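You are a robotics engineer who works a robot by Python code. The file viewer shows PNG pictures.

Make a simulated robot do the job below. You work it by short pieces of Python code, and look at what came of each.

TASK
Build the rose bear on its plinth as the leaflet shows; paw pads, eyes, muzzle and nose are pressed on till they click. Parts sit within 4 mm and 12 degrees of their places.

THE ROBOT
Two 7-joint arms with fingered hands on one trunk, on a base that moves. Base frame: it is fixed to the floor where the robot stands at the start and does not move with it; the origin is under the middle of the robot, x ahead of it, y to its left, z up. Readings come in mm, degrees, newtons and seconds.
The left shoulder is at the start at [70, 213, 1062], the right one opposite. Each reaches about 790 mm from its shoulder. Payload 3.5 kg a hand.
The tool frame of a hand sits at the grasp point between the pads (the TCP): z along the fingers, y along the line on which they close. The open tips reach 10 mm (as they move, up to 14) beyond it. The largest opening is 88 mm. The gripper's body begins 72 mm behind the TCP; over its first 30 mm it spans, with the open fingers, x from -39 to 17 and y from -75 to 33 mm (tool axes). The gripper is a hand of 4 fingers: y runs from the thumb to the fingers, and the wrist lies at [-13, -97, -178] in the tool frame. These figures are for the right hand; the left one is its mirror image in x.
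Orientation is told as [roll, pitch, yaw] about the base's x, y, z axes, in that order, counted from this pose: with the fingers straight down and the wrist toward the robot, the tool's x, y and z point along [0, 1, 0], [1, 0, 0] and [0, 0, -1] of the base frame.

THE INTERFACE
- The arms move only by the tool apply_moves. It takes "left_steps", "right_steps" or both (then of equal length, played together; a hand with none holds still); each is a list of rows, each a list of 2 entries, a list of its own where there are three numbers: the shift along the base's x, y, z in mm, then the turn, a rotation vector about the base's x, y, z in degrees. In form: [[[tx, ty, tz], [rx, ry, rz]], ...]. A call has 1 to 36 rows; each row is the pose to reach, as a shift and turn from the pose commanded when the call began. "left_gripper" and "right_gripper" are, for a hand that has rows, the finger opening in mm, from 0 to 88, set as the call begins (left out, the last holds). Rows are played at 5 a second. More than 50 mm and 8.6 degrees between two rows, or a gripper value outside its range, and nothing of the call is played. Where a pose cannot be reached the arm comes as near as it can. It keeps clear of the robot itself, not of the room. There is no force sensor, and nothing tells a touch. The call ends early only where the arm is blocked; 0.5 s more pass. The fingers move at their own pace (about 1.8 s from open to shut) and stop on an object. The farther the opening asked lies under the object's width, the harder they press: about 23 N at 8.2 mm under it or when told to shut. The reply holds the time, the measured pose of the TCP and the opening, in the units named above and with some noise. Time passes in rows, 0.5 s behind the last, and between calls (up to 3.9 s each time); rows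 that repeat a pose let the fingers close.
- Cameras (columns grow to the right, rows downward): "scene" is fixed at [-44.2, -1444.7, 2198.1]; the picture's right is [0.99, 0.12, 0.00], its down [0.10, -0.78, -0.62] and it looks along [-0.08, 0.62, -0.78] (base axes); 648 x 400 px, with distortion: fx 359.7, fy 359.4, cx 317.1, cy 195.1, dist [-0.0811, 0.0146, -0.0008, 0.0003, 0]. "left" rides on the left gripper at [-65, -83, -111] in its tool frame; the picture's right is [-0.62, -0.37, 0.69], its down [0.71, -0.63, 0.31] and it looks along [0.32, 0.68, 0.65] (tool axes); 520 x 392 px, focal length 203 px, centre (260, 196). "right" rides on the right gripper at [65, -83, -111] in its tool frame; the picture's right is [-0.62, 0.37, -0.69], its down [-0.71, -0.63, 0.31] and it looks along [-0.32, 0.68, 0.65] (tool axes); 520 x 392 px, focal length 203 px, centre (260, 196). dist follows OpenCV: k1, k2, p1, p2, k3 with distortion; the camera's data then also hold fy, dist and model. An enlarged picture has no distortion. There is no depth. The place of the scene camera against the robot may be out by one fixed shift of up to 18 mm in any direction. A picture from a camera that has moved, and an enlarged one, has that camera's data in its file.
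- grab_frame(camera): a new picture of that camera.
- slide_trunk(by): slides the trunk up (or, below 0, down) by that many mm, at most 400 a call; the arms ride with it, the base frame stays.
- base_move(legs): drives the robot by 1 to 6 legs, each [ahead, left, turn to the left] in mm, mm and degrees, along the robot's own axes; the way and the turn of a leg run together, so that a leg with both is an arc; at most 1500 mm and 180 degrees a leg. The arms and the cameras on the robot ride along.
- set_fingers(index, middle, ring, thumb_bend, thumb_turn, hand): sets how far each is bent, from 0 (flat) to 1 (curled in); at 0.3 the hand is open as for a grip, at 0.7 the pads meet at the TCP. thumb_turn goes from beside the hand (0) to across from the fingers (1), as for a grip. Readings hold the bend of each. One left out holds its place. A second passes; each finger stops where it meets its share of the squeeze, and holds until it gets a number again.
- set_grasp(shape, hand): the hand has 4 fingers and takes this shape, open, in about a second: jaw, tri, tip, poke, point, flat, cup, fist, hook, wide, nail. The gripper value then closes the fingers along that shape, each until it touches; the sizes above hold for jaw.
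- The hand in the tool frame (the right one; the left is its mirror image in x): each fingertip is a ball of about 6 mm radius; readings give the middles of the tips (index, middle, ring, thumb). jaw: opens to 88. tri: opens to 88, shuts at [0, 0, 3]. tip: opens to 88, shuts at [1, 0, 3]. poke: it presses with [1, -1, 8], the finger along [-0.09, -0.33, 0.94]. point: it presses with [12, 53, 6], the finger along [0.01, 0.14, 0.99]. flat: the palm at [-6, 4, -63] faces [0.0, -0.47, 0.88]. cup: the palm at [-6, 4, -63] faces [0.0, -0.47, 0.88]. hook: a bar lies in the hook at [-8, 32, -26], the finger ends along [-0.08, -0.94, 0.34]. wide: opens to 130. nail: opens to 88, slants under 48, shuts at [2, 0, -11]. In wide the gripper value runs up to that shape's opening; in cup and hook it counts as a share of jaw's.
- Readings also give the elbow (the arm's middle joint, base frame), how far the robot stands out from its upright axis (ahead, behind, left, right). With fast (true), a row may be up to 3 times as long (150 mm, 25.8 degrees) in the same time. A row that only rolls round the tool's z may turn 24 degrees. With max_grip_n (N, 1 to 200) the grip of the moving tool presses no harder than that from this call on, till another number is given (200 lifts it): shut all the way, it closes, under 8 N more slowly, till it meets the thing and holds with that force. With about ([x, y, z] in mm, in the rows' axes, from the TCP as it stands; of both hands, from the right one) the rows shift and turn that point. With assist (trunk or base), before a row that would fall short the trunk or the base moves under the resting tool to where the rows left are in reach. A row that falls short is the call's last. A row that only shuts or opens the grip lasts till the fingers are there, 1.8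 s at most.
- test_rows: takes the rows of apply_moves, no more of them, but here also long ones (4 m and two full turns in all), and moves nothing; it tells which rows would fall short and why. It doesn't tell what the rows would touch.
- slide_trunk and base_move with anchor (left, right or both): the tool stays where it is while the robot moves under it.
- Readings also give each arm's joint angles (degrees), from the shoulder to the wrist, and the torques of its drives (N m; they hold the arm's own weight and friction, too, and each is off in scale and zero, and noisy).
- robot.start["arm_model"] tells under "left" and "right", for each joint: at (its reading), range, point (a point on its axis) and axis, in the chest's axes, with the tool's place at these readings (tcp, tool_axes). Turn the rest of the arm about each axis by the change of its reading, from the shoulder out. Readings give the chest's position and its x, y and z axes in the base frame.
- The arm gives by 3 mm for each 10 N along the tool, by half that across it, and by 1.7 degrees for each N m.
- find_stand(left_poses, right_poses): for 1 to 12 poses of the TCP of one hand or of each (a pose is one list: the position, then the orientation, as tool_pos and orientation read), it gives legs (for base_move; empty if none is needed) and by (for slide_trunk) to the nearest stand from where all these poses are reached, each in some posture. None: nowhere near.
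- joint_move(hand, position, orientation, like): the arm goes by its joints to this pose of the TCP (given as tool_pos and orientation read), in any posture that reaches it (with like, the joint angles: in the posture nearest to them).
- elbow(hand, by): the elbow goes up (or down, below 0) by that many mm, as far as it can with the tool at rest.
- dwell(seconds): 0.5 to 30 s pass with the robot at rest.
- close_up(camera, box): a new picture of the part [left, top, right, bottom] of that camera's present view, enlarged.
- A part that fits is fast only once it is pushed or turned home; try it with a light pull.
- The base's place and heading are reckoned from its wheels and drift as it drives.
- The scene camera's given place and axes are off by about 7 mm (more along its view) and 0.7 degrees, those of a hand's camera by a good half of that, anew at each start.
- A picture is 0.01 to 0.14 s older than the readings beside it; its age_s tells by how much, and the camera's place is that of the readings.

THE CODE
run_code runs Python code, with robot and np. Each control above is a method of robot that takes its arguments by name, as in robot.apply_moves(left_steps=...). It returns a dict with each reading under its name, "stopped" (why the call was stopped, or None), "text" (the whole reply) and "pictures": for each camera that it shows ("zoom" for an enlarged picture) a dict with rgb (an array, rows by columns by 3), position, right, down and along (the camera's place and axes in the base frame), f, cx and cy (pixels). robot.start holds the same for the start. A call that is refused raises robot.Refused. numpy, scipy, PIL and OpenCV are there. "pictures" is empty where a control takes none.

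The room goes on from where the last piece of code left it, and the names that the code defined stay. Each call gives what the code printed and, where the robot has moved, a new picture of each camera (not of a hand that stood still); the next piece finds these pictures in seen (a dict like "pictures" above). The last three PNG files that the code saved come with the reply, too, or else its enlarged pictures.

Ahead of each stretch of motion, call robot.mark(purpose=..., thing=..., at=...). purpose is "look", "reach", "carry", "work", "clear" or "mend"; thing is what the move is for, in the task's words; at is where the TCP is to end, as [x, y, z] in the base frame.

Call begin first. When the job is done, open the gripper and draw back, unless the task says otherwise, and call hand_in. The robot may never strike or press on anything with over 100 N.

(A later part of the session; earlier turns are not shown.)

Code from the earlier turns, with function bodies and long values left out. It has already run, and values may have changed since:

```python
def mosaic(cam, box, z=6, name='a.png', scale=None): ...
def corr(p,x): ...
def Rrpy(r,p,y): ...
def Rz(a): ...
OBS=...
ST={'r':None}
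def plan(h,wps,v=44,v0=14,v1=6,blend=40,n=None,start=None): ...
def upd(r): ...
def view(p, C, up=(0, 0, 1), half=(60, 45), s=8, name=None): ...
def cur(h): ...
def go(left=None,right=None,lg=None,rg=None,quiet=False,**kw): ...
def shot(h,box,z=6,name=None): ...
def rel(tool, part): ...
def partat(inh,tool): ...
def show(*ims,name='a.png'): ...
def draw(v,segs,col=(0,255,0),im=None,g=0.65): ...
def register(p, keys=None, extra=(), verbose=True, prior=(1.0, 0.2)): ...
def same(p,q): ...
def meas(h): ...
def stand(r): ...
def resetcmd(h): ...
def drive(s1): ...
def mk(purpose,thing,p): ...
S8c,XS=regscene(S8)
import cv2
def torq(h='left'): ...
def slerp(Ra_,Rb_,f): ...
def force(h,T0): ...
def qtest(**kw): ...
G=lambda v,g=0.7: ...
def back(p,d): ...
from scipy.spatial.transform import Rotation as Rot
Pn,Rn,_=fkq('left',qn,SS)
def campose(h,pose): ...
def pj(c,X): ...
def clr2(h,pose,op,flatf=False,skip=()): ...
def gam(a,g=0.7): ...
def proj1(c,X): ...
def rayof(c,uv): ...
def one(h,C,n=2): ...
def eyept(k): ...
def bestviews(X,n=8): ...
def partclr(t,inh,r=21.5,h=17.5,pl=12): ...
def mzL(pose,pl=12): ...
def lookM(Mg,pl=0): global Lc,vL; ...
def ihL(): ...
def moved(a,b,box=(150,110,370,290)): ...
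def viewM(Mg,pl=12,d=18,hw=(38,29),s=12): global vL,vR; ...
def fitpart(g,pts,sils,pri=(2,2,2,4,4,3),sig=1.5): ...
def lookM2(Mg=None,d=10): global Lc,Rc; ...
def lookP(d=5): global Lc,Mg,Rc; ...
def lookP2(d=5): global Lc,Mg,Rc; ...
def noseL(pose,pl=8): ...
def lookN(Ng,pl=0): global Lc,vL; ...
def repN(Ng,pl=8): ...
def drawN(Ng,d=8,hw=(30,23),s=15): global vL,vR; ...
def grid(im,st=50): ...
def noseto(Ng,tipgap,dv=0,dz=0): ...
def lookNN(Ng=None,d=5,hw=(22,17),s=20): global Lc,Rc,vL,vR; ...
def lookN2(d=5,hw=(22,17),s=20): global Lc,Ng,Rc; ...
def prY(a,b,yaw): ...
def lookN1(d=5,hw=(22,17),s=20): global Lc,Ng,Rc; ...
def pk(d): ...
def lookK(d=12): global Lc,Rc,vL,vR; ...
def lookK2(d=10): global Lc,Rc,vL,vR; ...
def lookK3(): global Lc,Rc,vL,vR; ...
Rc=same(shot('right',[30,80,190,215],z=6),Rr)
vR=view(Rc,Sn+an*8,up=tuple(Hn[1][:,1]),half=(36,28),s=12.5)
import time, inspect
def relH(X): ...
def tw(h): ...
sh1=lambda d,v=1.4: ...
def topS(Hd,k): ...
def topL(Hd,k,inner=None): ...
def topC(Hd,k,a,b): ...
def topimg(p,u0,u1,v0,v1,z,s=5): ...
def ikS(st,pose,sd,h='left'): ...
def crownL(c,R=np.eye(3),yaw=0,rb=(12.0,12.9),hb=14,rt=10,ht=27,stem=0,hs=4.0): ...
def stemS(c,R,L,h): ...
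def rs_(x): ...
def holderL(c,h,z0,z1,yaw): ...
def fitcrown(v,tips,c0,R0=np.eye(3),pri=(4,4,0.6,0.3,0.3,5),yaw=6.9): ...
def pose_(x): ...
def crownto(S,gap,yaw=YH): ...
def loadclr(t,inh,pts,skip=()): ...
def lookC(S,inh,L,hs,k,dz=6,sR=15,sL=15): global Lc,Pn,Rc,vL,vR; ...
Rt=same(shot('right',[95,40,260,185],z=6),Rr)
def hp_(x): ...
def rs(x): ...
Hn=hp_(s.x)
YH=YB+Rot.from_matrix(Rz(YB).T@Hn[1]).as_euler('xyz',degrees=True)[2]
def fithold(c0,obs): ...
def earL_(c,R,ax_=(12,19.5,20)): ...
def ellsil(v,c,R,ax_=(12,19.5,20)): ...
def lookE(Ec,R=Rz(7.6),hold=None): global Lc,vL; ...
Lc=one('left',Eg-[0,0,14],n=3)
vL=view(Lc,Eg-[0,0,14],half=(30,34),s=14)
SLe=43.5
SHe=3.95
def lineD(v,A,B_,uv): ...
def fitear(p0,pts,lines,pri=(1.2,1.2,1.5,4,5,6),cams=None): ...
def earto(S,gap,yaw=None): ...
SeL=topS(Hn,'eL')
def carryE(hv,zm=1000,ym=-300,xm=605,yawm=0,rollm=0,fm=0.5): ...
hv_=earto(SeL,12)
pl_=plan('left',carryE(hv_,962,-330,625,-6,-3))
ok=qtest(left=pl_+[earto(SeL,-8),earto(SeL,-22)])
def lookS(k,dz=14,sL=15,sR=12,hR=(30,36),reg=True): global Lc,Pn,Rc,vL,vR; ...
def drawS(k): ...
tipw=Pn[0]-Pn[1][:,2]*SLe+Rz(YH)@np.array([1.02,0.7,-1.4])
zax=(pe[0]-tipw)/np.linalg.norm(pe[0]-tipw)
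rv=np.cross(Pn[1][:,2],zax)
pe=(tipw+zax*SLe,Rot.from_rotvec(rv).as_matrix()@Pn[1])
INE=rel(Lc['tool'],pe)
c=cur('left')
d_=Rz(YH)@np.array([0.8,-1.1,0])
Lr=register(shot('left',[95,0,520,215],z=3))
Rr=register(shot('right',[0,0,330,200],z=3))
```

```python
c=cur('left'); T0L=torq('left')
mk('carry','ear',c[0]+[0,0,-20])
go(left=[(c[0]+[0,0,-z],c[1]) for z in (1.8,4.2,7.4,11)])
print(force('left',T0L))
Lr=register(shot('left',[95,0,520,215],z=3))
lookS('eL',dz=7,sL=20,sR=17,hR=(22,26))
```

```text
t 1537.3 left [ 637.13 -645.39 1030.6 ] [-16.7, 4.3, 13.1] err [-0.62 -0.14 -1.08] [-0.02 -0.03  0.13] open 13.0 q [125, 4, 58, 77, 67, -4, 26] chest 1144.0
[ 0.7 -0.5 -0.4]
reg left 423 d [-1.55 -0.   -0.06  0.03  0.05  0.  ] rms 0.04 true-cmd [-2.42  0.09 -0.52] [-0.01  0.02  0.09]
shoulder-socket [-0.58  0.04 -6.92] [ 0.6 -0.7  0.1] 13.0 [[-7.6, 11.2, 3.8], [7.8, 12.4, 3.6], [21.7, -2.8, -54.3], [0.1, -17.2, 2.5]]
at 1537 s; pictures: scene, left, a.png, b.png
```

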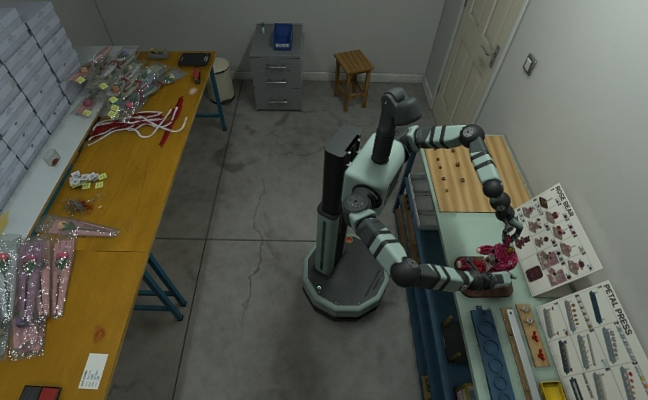

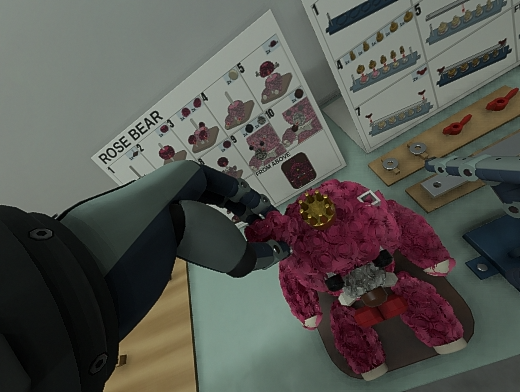

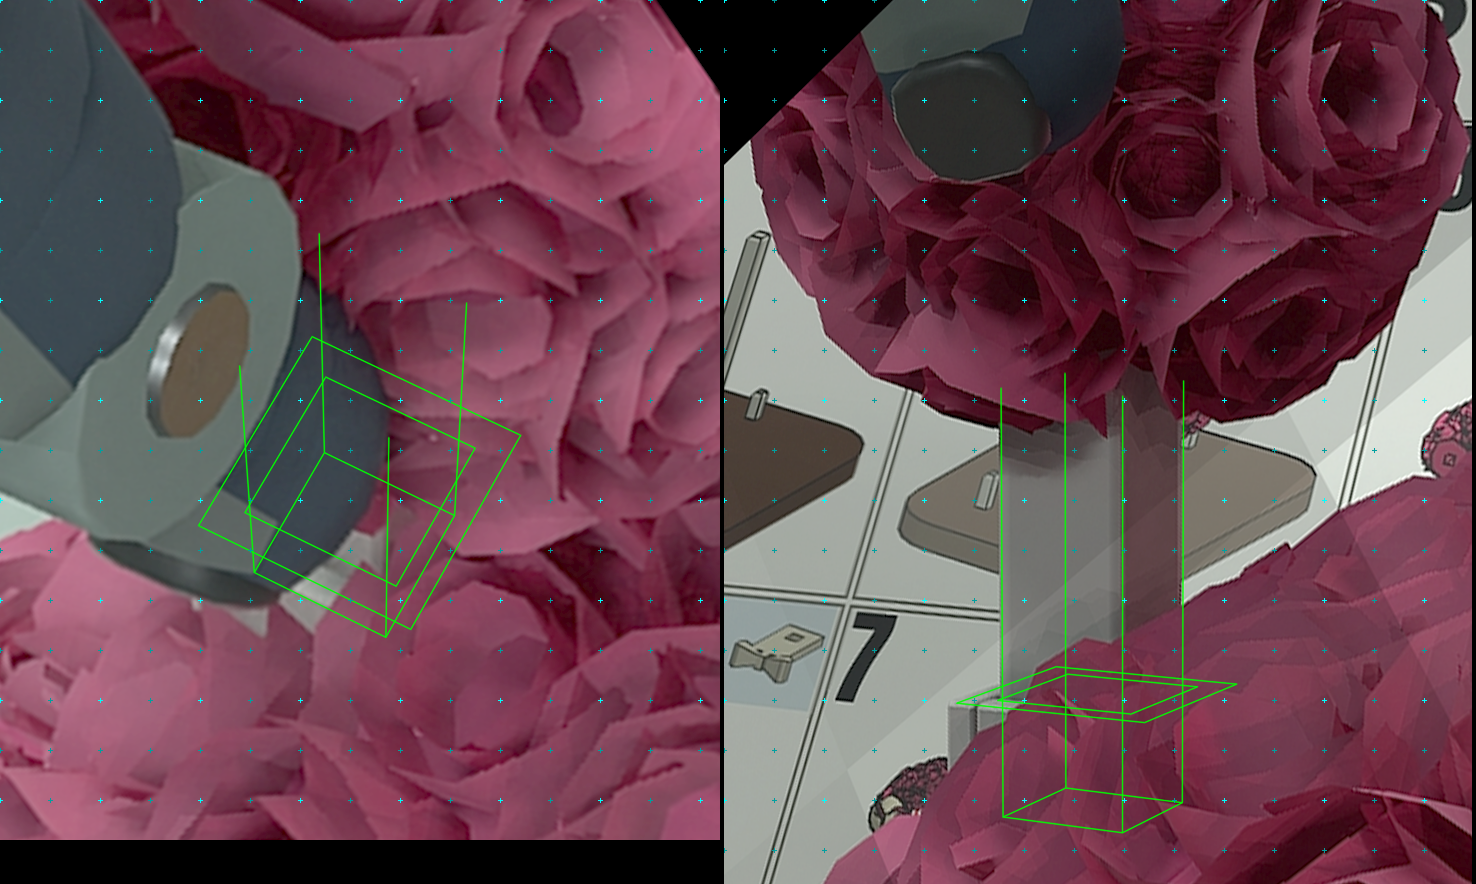

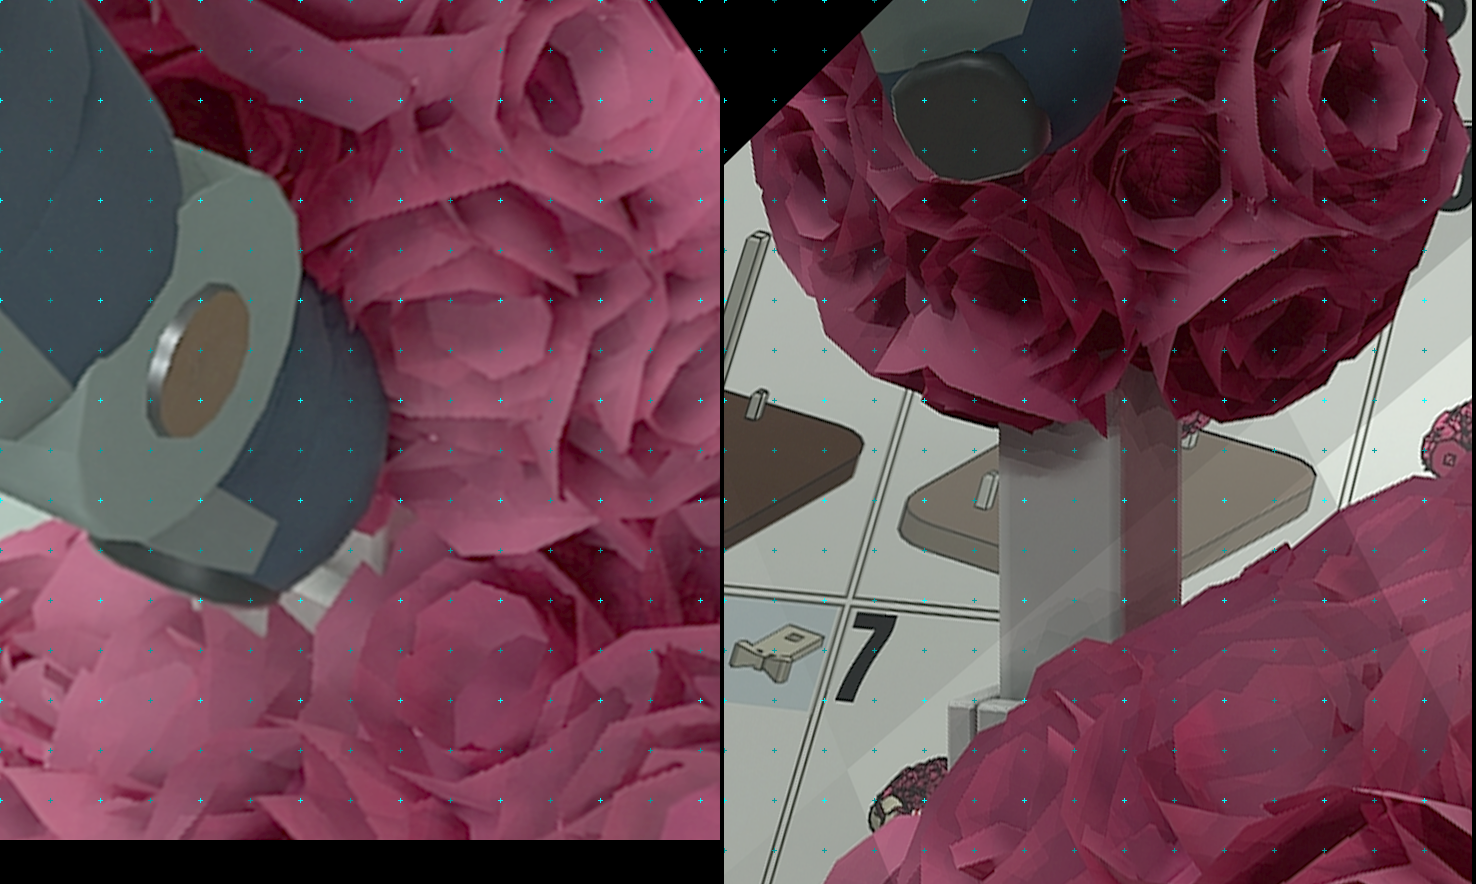

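```python
c=cur('left')
go(left=[(c[0]+Rz(YH)@np.array([0.3,0,0])+[0,0,-z],c[1]) for z in (2.5,5.5,8,9.5)])
print(force('left',T0L))
Lr=register(shot('left',[95,0,520,215],z=3))
lookS('eL',dz=7,sL=20,sR=17,hR=(22,26))
```

```text
t 1538.3 left [ 636.33 -645.3  1024.7 ] [-16.7, 4.2, 13.2] err [-1.72 -0.1   2.52] [-0.   -0.13  0.23] open 13.1 q [124, 4, 58, 78, 66, -3, 26] chest 1144.7
[-0.2 -0.7 -4.2]
reg left 419 d [-1.32  0.9  -0.25 -0.02  0.04 -0.1 ] rms 0.04 true-cmd [-2.3   0.78  1.65] [-0.1  -0.11  0.16]
shoulder-socket [  0.04   0.62 -14.25] [ 0.5 -0.8  0.2] 13.1 [[-7.6, 11.2, 3.8], [7.8, 12.4, 3.6], [21.7, -2.8, -54.3], [0.1, -17.2, 2.5]]
at 1538 s; pictures: scene, left, a.png, b.png
```

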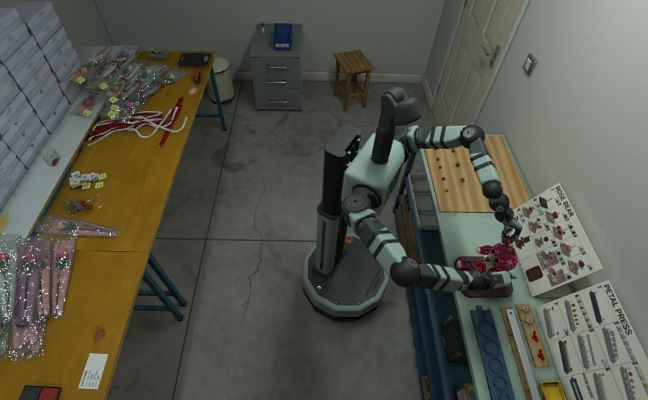

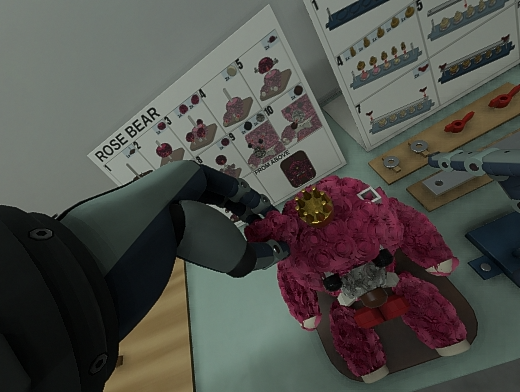

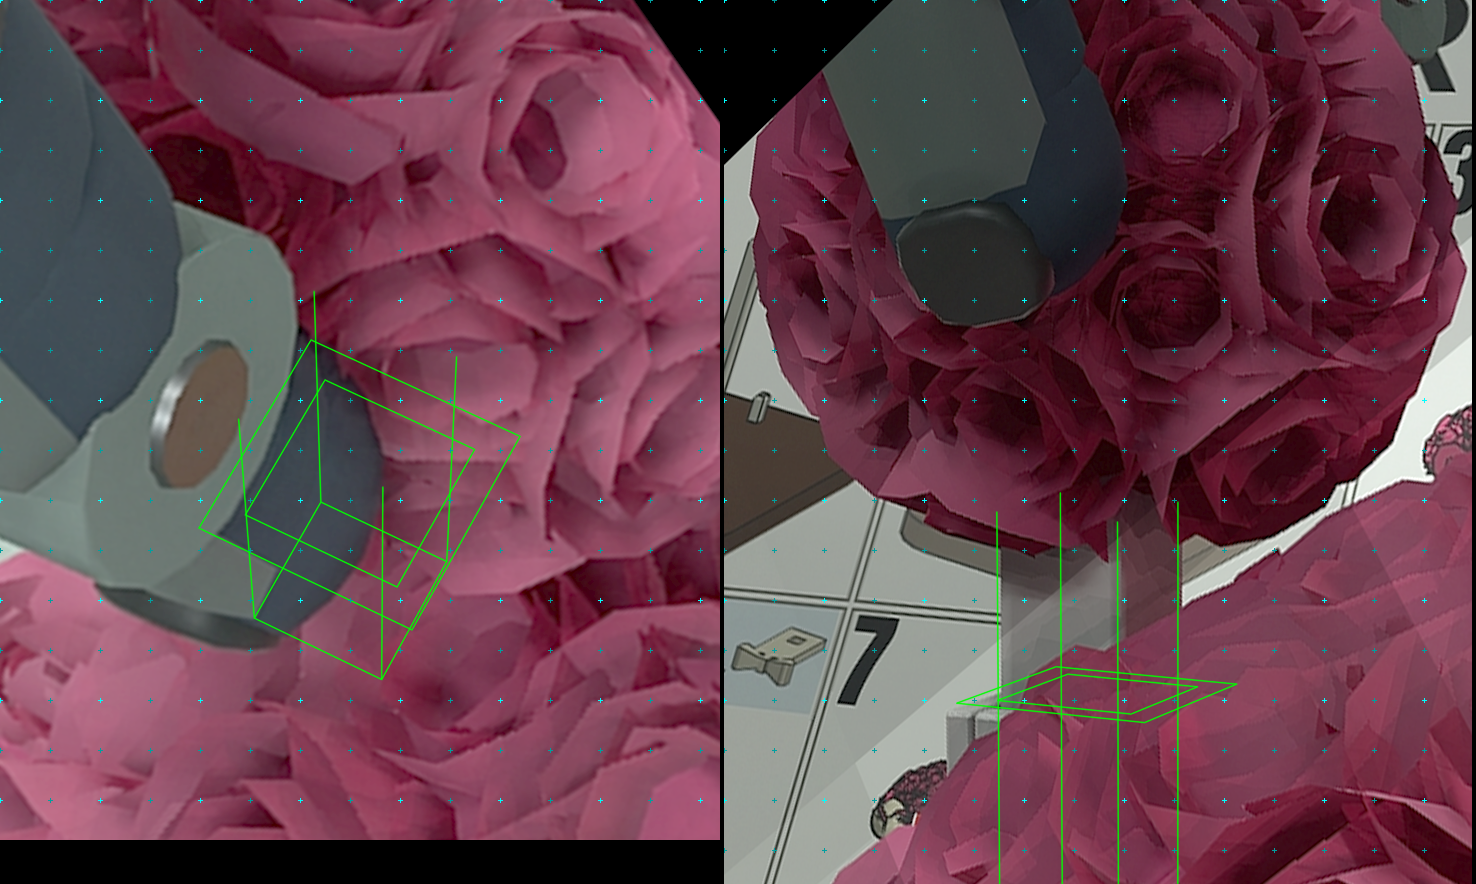

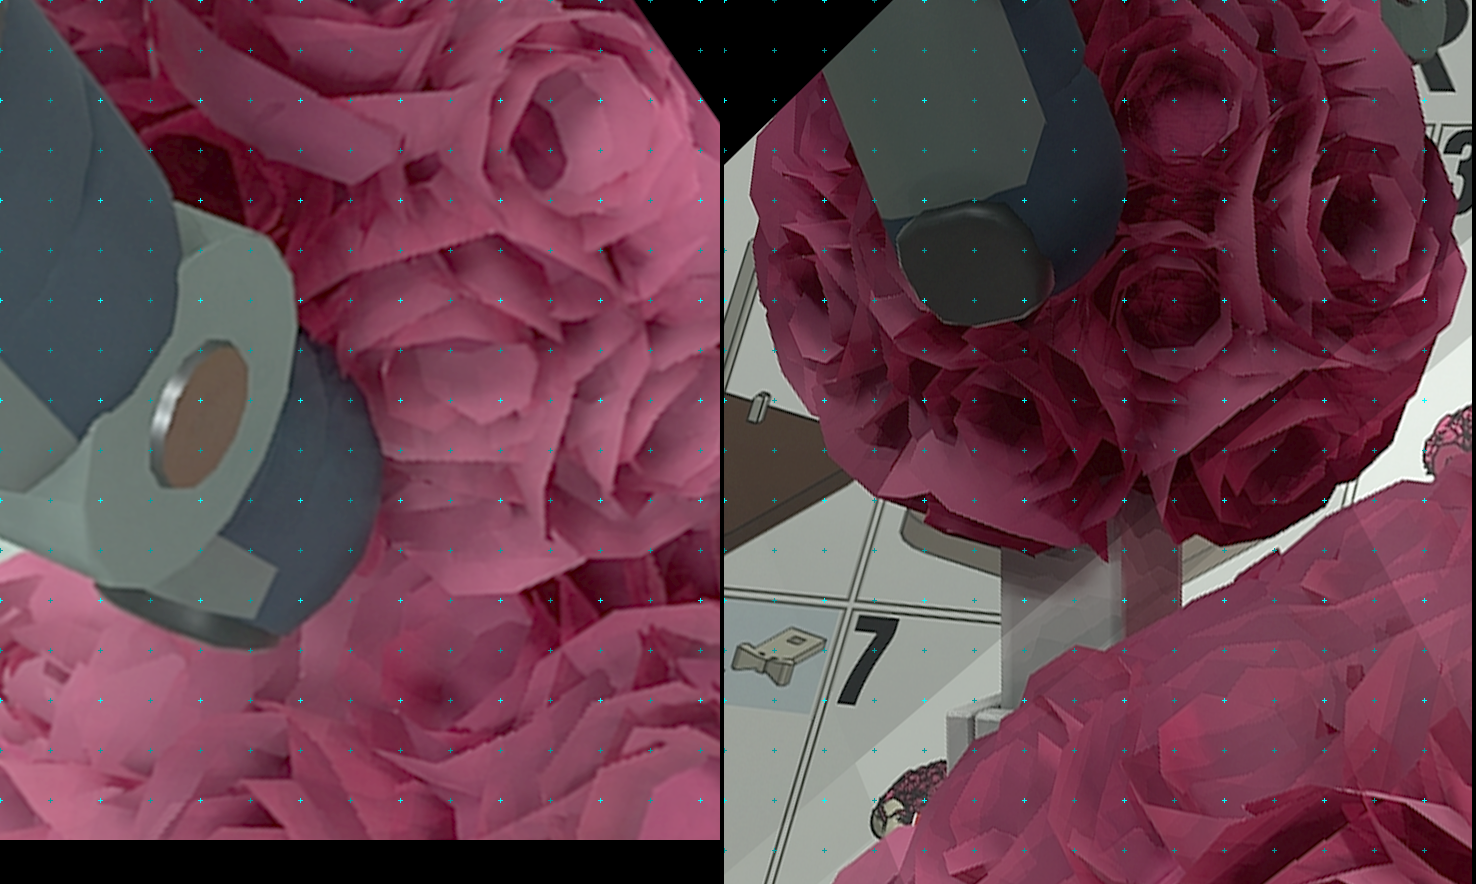

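```python
o_=OBS['leaflet']; print(o_)
Lw=shot('left',[200,60,360,220],z=4); 
Sf=corr(mosaic('scene',[505,180,600,300],z=6,name=None),XS)
show(G(Lw,0.7),G(Sf,0.7))
Rl=same(shot('right',[0,20,110,130],z=6),Rr); show(G(Rl,0.8),name='b.png')
```

```text
('box', array([ 903.53, -773.02,  919.94]), (450, 152, 3), array([[ 0.12, -0.49,  0.87],
       [-0.99, -0.06,  0.11],
       [ 0.  , -0.87, -0.49]]))
at 1538 s; pictures: a.png, b.png
```

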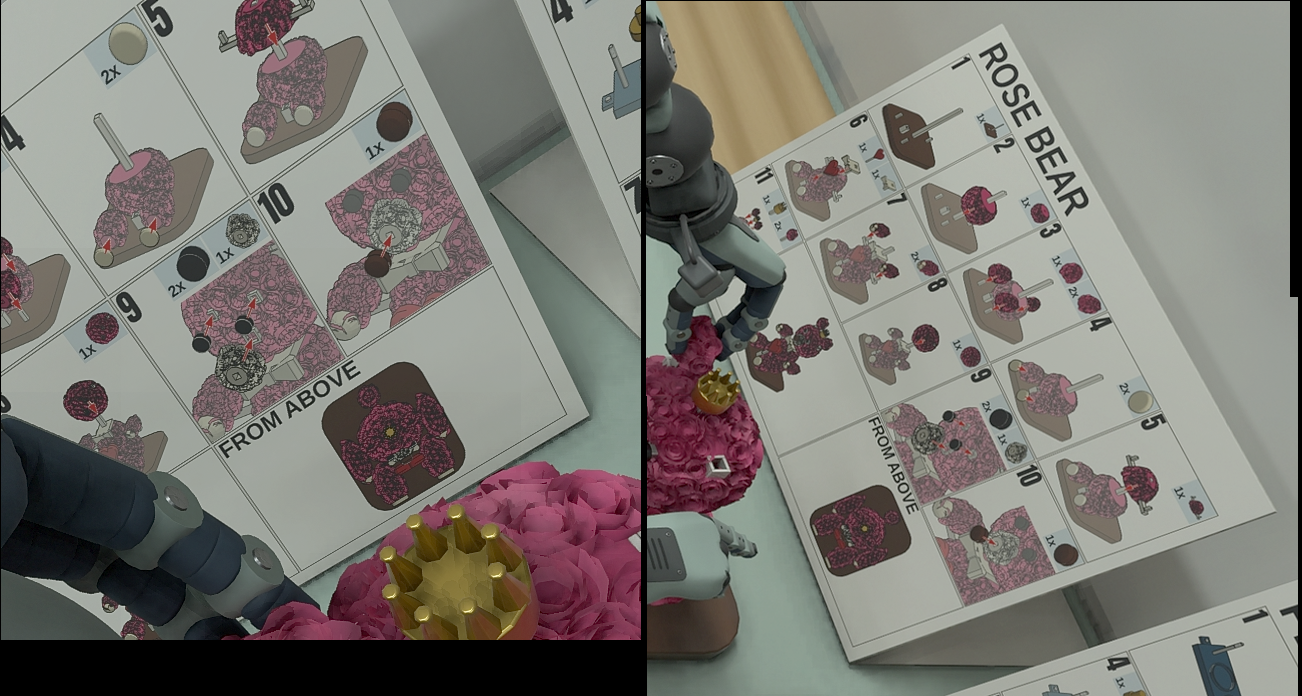

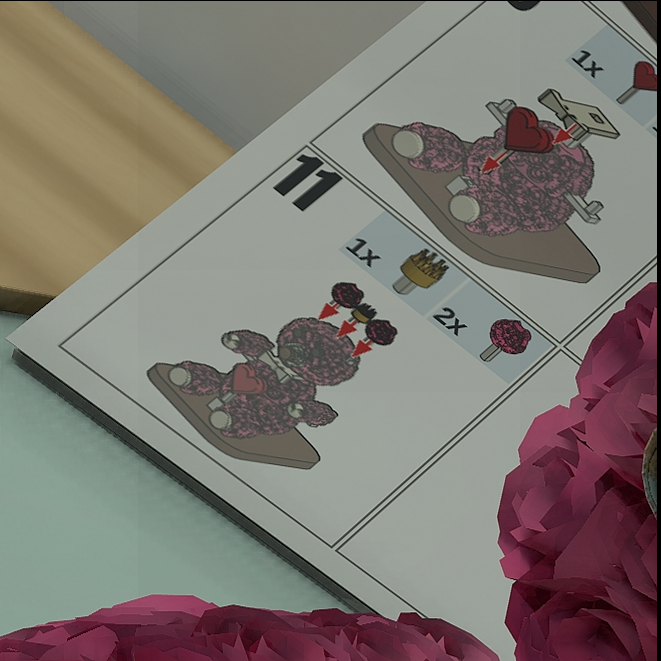

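```python
o_=OBS['leaflet']; nrm=o_[3][:,2]
d=rayof(Sf,(795-646,352)); P0=o_[1]; Xf=Sf['position']+d*((P0-Sf['position'])@nrm)/(d@nrm); print(Xf)
bv=bestviews(Xf,40); print([(a,b) for a,b,c_,d_,_ in bv])
def onleaf(p,X,half=(42,48),s=5):
    ex=o_[3][:,0]*np.sign(-o_[3][1,0]); ey=o_[3][:,1]*np.sign(o_[3][2,1])
    U,V=np.meshgrid(np.arange(-half[0],half[0],1/s),np.arange(half[1],-half[1],-1/s)); W=X+U[...,None]*ex+V[...,None]*ey
    uv=proj1(p,W).astype(np.float32); return cv2.remap(p['rgb'],uv[...,0],uv[...,1],cv2.INTER_CUBIC)
ims=[cv2.putText(np.ascontiguousarray(gam(onleaf(p,Xf,s=3),0.7)),b,(5,20),0,0.6,(0,255,0),2) for a,b,c_,d_,p in bv[:28]]
while len(ims)%7: ims.append(ims[0]*0)
show(np.vstack([np.hstack(ims[i:i+7]) for i in range(0,len(ims),7)]))
```

```text
[ 821.27 -513.26  830.79]
[(np.float64(3.7), 'L33'), (np.float64(3.6), 'L32'), (np.float64(3.4), 'L31'), (np.float64(3.4), 'v1'), (np.float64(3.4), 'v0'), (np.float64(3.3), 'Rt'), (np.float64(3.1), 'Rc1'), (np.float64(3.0), 'R1'), (np.float64(3.0), 'R1b'), (np.float64(3.0), 'N2'), (np.float64(3.0), 'R17'), (np.float64(3.0), 'R18'), (np.float64(3.0), 'R19'), (np.float64(2.9), 'R16'), (np.float64(2.9), 'Gp'), (np.float64(2.8), 'L1b'), (np.float64(2.8), 'L7z'), (np.float64(2.8), 'Rc_h0'), (np.float64(2.7), 'RB'), (np.float64(2.7), 'Rf'), (np.float64(2.6), 'Lf'), (np.float64(2.6), 'R2'), (np.float64(2.6), 'R3'), (np.float64(2.6), 'R4'), (np.float64(2.6), 'L10'), (np.float64(2.6), 'R5'), (np.float64(2.6), 'L11'), (np.float64(2.6), 'R6'), (np.float64(2.6), 'R7'), (np.float64(2.6), 'R8'), (np.float64(2.6), 'R9'), (np.float64(2.6), 'R10'), (np.float64(2.6), 'R11'), (np.float64(2.6), 'R12'), (np.float64(2.6), 'R13'), (np.float64(2.6), 'R14'), (np.float64(2.6), 'R15'), (np.float64(2.4), 'Robs'), (np.float64(2.4), 'Gall'),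 (np.float64(2.4), 'Gall2')]
at 1538 s; pictures: a.png
```

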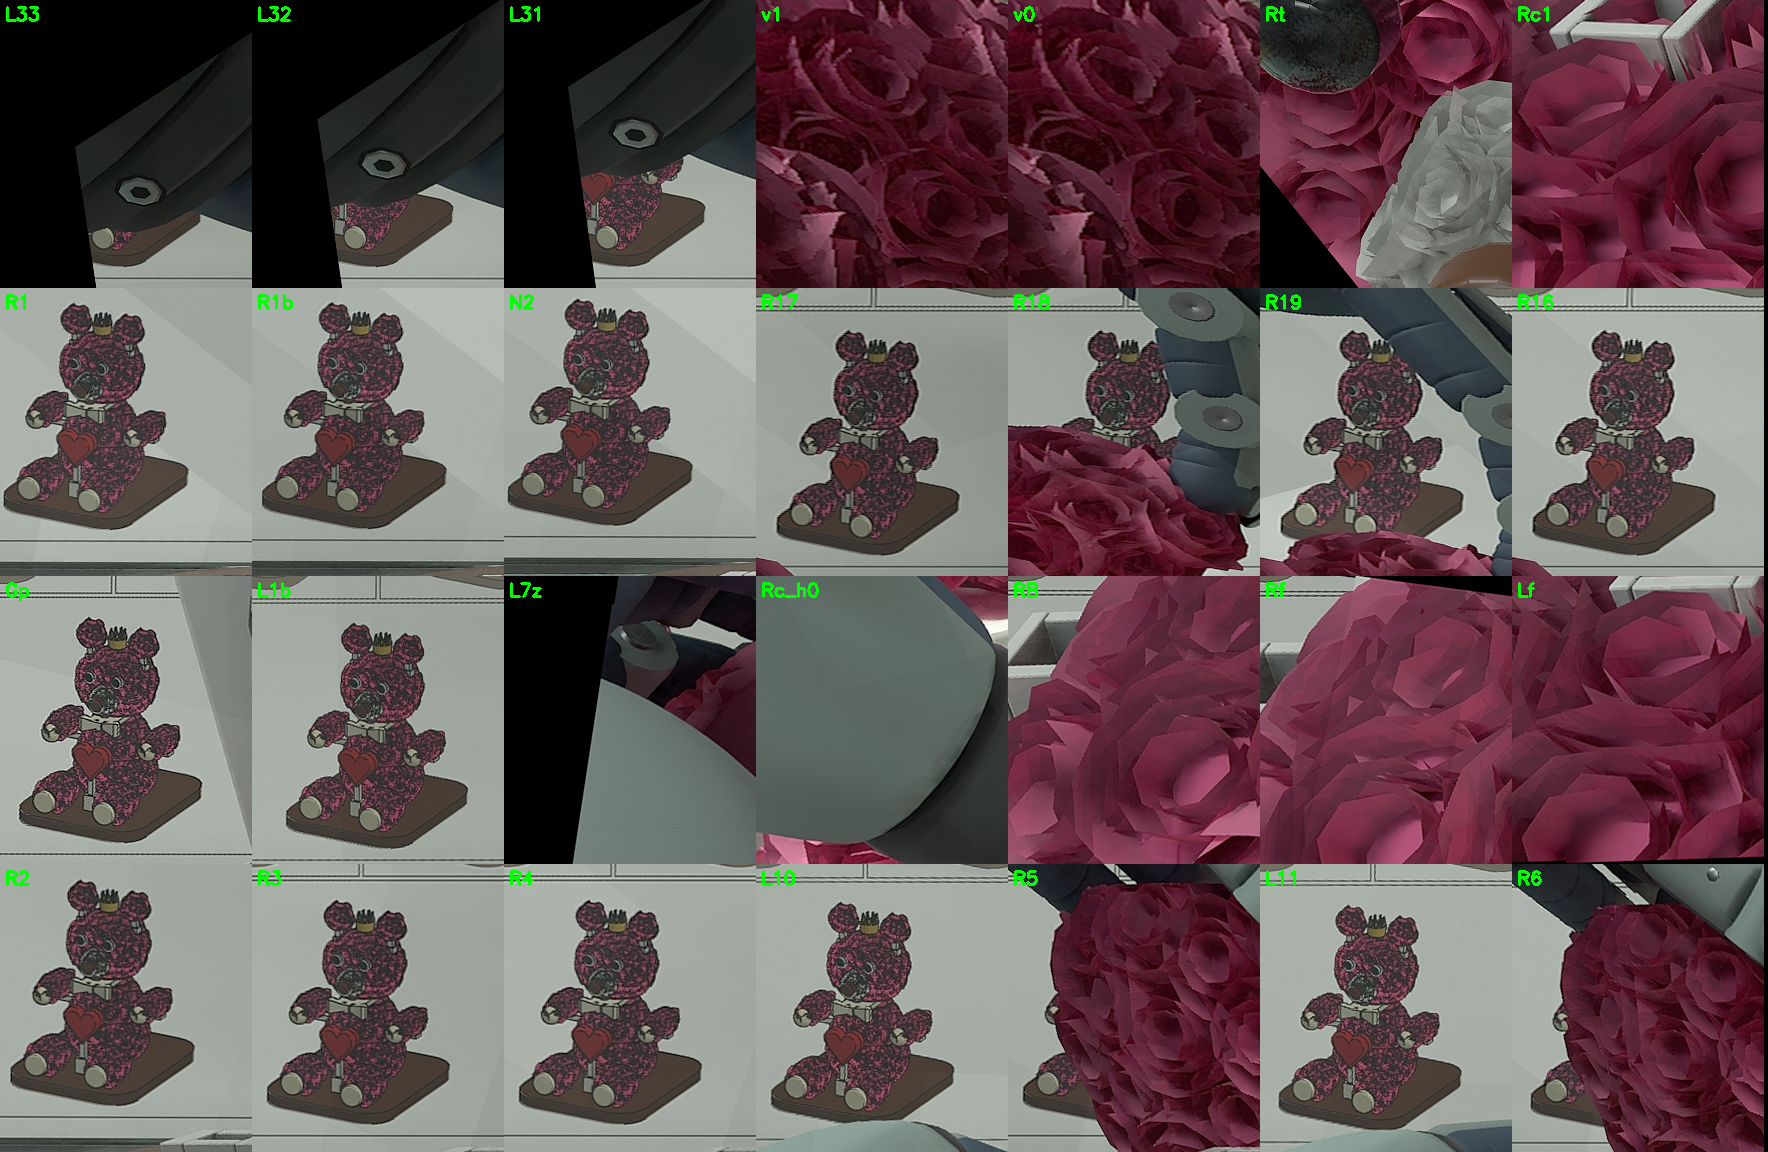

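```python
ex=o_[3][:,0]*np.sign(-o_[3][1,0]); ey=o_[3][:,1]*np.sign(o_[3][2,1])
bd={b:p for a,b,c_,d_,p in bv}
show(*[grid(np.asarray(gam(onleaf(bd[k],Xf+ex*dx+ey*dy,half=(19,20),s=16),0.7))) for k,dx,dy in (('R17',-1,19),('R1',-8,28),('L1b',1,19))])
```

```text
at 1538 s; pictures: a.png
```

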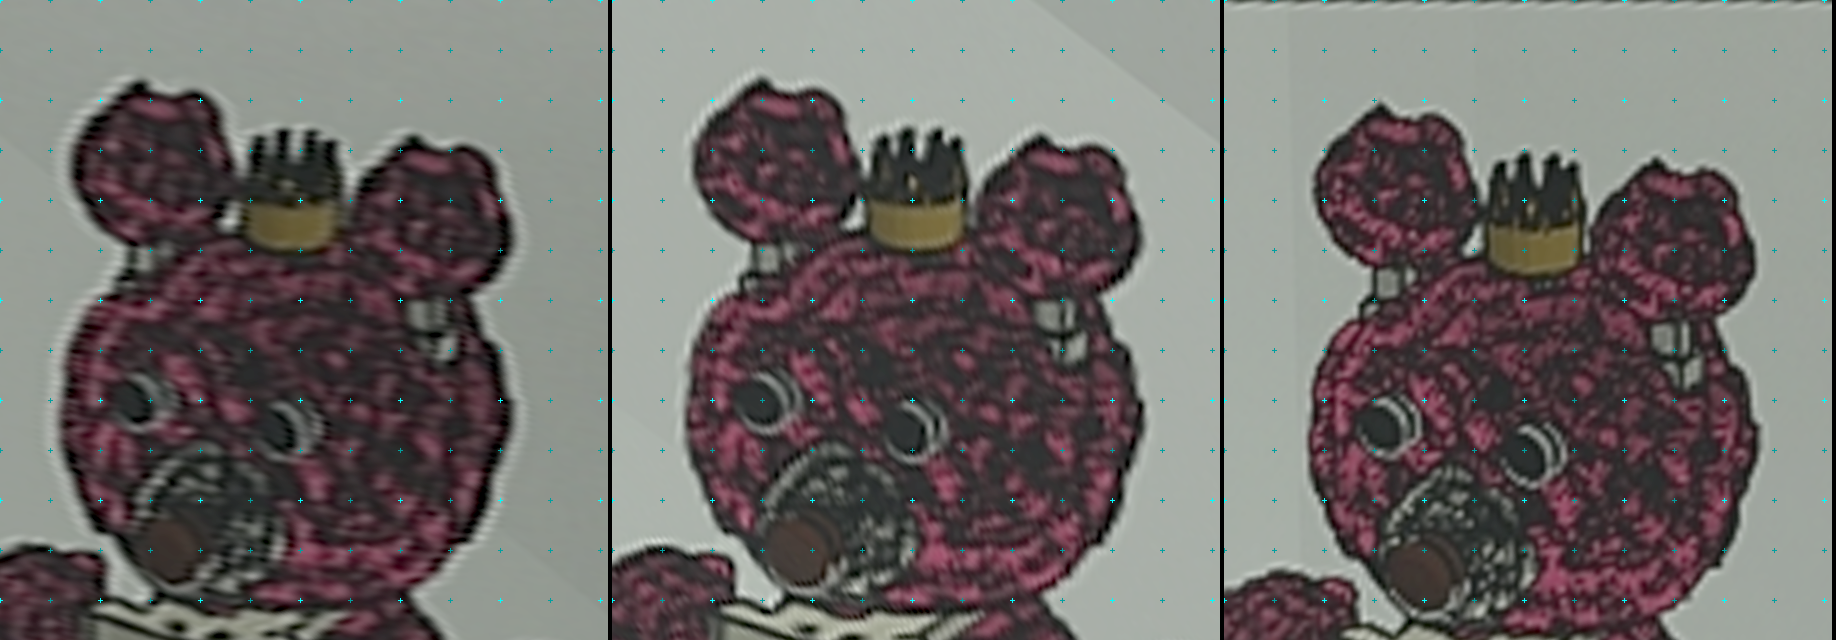

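```python
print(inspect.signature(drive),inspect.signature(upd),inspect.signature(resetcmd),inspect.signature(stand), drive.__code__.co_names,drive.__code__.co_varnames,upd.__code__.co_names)
OBS.pop('ear2'); OBS['e2holder']=('cyl',(575,77),12,785.5,804.5)
OBS['earLH']=('ell',topS(Hn,'eL')+[0,0,29.5],(12,20,20.5),YH)
E1c=np.array([566.3,158.4,834.8]); RE=Rz(7.6)@Rrpy(-14,0,0)
gE=(E1c-RE[:,2]*2.0-RE[:,1]*(-0.5),RE); hE=back(gE,32)
c=cur('left'); c1=(c[0]+[0,0,3],c[1])
wl=[back(c1,24),(c1[0]+[-4,75,32],c[1]),(np.array([622,-330,975.]),Rz(-6)@slerp(c[1],RE,0.5)),(hE[0]+[6,-50,38],RE),(hE[0]+[0,-2,12],RE),hE]
pl_=plan('left',wl,start=c1); print(len(pl_))
print([clr2('left',p,46) for p in pl_[:5]],[clr2('left',p,46)[0] for p in pl_])
print(qtest(left=[c1]+pl_+[gE]))
```

```text
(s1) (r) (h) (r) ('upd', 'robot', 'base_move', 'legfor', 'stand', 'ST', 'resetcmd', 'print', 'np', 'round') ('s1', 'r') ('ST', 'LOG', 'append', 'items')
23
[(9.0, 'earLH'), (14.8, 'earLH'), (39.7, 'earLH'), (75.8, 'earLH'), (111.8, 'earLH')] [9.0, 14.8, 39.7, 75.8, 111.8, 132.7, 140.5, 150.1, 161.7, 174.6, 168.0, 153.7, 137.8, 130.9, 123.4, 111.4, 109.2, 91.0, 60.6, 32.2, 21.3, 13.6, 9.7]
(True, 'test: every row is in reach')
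at 1538 s; pictures: scene
```

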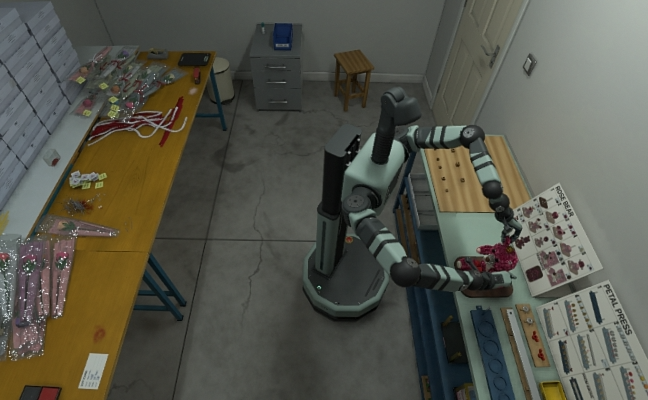

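```python
mk('clear','ear',c1[0])
go(left=[(c[0]+[0,0,z],c[1]) for z in (1.5,2.2,3)],lg=46,quiet=True); print(ST['r']['left_opening'])
assert ST['r']['left_opening']>30
mk('reach','ear',hE[0])
go(left=plan('left',wl))
Lc=one('left',E1c-[0,0,14],n=2)
vL=view(Lc,E1c-[0,0,14],half=(32,36),s=12)
show(grid(draw(vL,holderL(E1c,8.5,E1c[2]-45.5,E1c[2]-29.7,7.6)+ellsil(vL,E1c,Rz(7.6)),g=0.7)),grid(G(vL,0.7)))
Rr=register(shot('right',[0,0,330,200],z=3))
Rt=same(shot('right',[95,0,290,185],z=5),Rr)
show(draw(view(Rt,topS(Hn,'c'),half=(70,45),s=9),topL(Hn,'eL')+topL(Hn,'c')+topL(Hn,'eR'),g=0.7),name='b.png')
```

```text
29.2
Traceback (most recent call last):
  File "code716", line 3, in <module>
    assert ST['r']['left_opening']>30
           ^^^^^^^^^^^^^^^^^^^^^^^^^^
AssertionError
at 1540 s; pictures: scene, left
```

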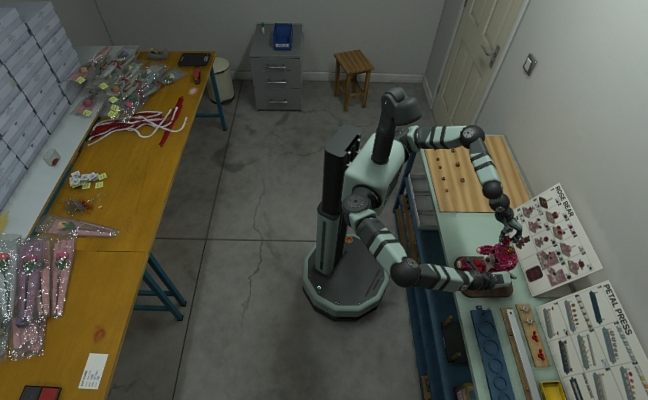

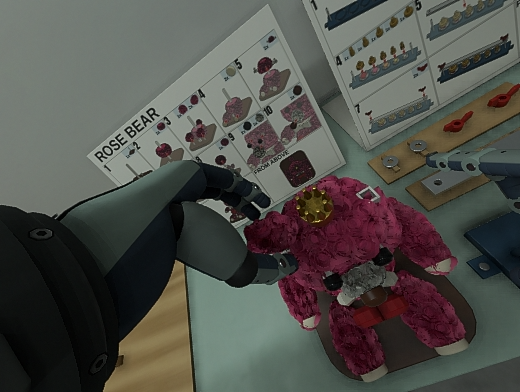

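```python
mk('reach','ear',hE[0])
go(left=plan('left',wl))
Lc=one('left',E1c-[0,0,14],n=2)
vL=view(Lc,E1c-[0,0,14],half=(32,36),s=12)
show(grid(draw(vL,holderL(E1c,8.5,E1c[2]-45.5,E1c[2]-29.7,7.6)+ellsil(vL,E1c,Rz(7.6)),g=0.7)),grid(G(vL,0.7)))
Rr=register(shot('right',[0,0,330,200],z=3))
Rt=same(shot('right',[95,0,290,185],z=5),Rr)
show(draw(view(Rt,topS(Hn,'c'),half=(70,45),s=9),topL(Hn,'eL')+topL(Hn,'c')+topL(Hn,'eR'),g=0.7),name='b.png')
```

```text
t 1545.3 left [565.81 167.69 867.6 ] [-14.0, 0.3, 6.7] err [ 0.1   1.07 -0.19] [-0.04  0.3   0.11] open 45.2 q [104, 98, 64, 29, 54, -40, -110] chest 1143.2
reg right 185 d [-1.15 -0.67 -0.48 -0.05  0.11  0.04] rms 0.05 true-cmd [-2.62  0.11 -1.25] [-0.03  0.21 -0.07]
at 1545 s; pictures: scene, left, a.png, b.png
```

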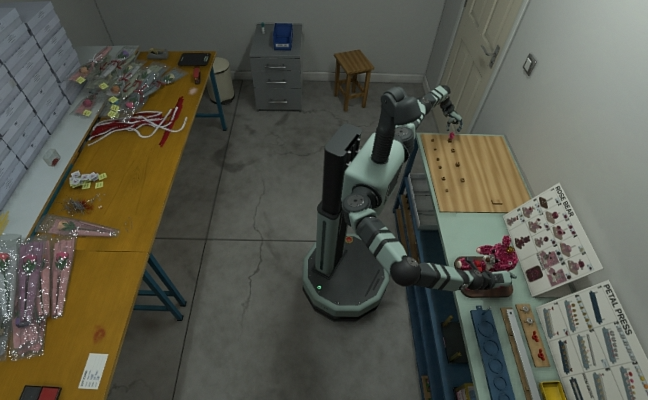

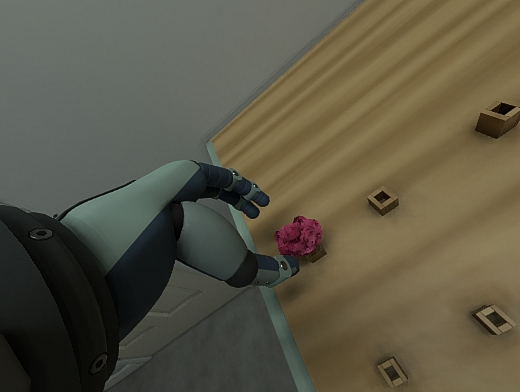

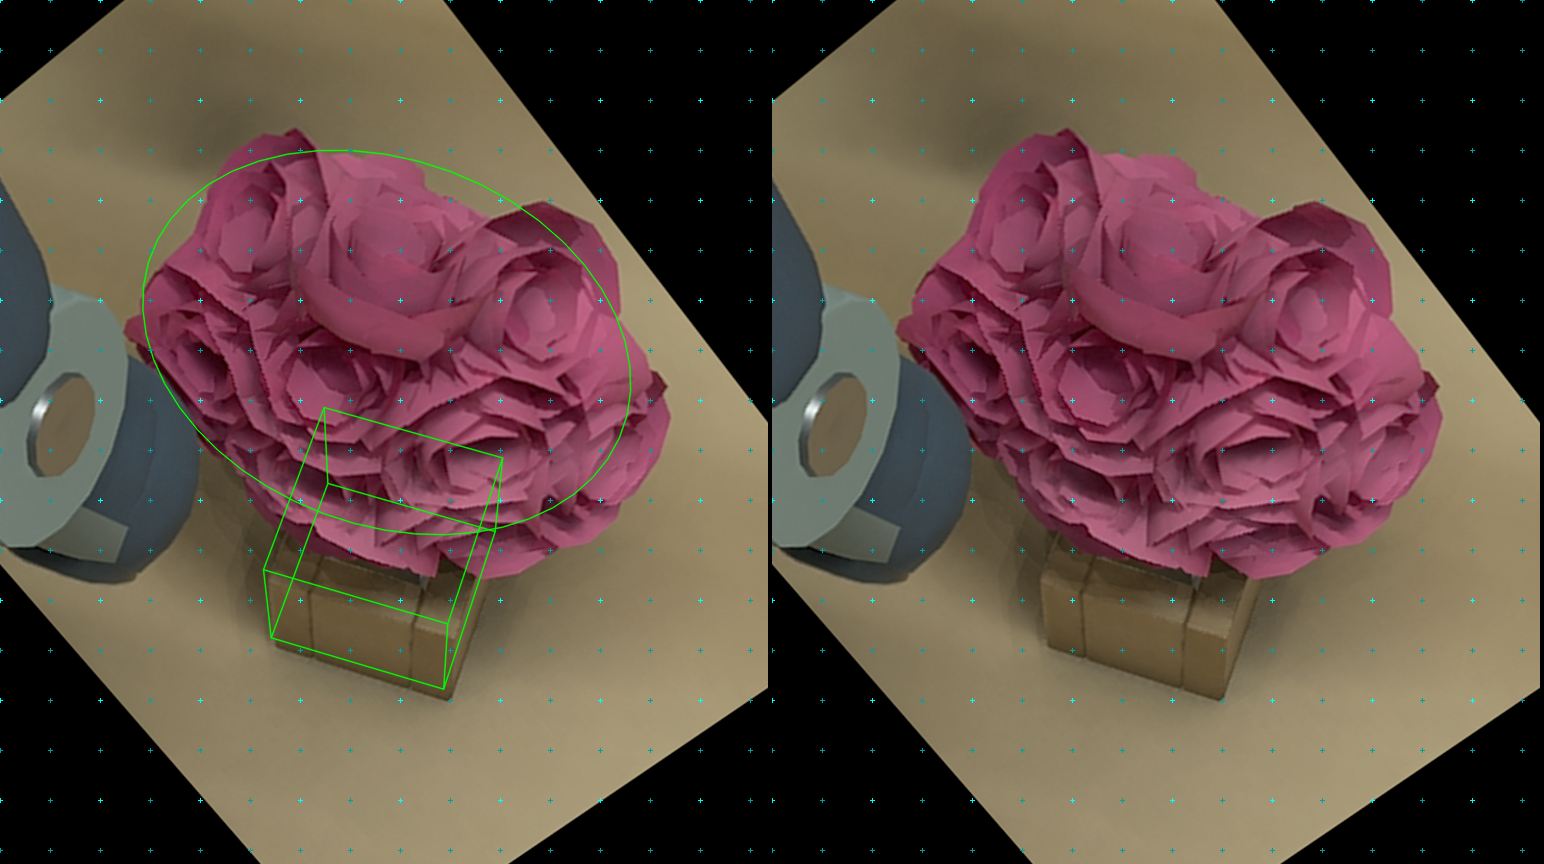

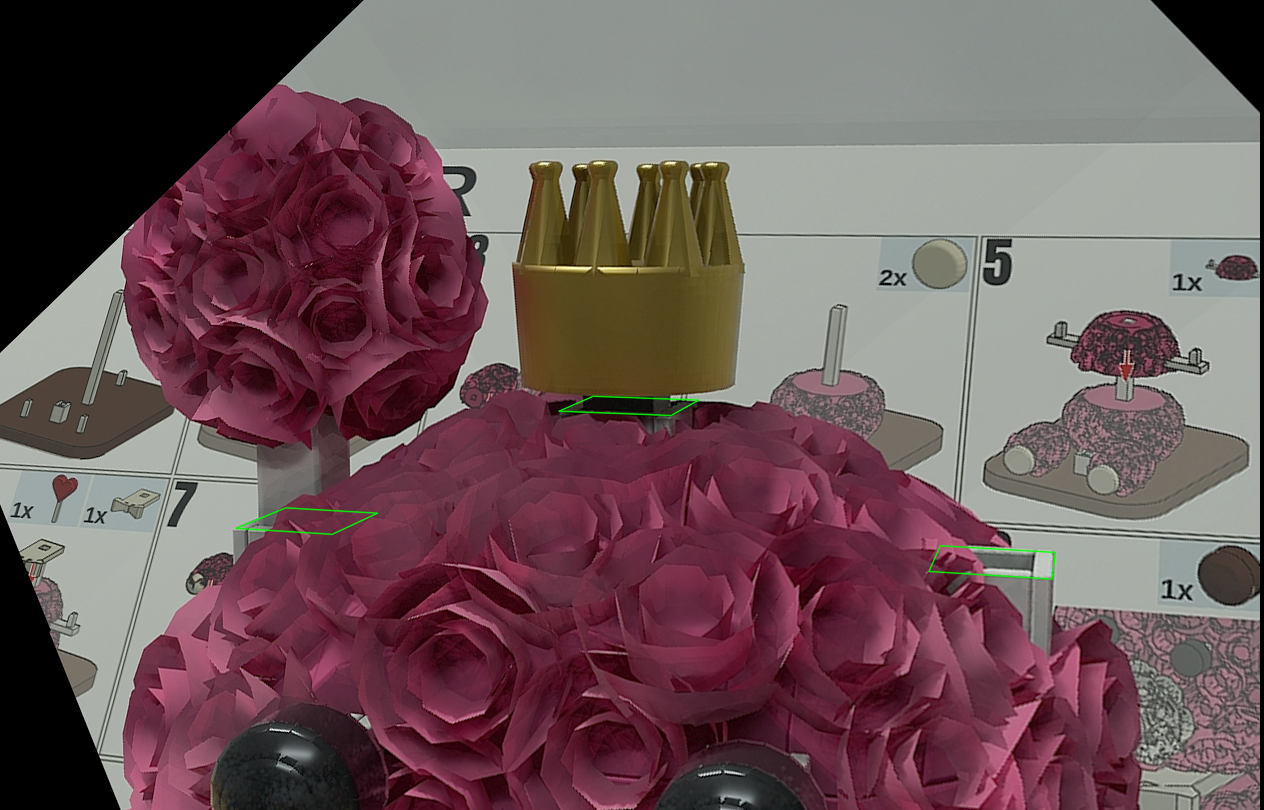

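```python
E1c=E1c+[-1.3,-1.6,0]
errL=meas('left')[0]-cur('left')[0]
gE=(E1c-RE[:,2]*2.0-RE[:,1]*(-1.7)-RE[:,0]*0.2-errL*np.array([0.7,0.7,0]),RE)
c=cur('left')
mk('reach','ear',gE[0])
hb=back(gE,32)
go(left=[(gE[0]-RE[:,2]*d+(c[0]-hb[0])*f,RE) for d,f in ((28,0.4),(20,0),(11,0),(4,0),(0,0))],lg=46,max_grip_n=14)
lookE(E1c)
```

```text
t 1546.7 left [565.5  157.18 837.6 ] [-13.9, -0.2, 6.6] err [-1.08  0.61  0.81] [ 0.13 -0.19  0.01] open 45.2 q [112, 103, 56, 38, 48, -35, -105] chest 1143.2
ear in tool [ 1.  -0.9  2.6] 45.2 [[-7.2, 28.9, 2.8], [8.2, 29.4, 3.4], [21.2, -6.5, -46.6], [0.5, -29.9, 1.3]]
at 1547 s; pictures: scene, left, a.png
```

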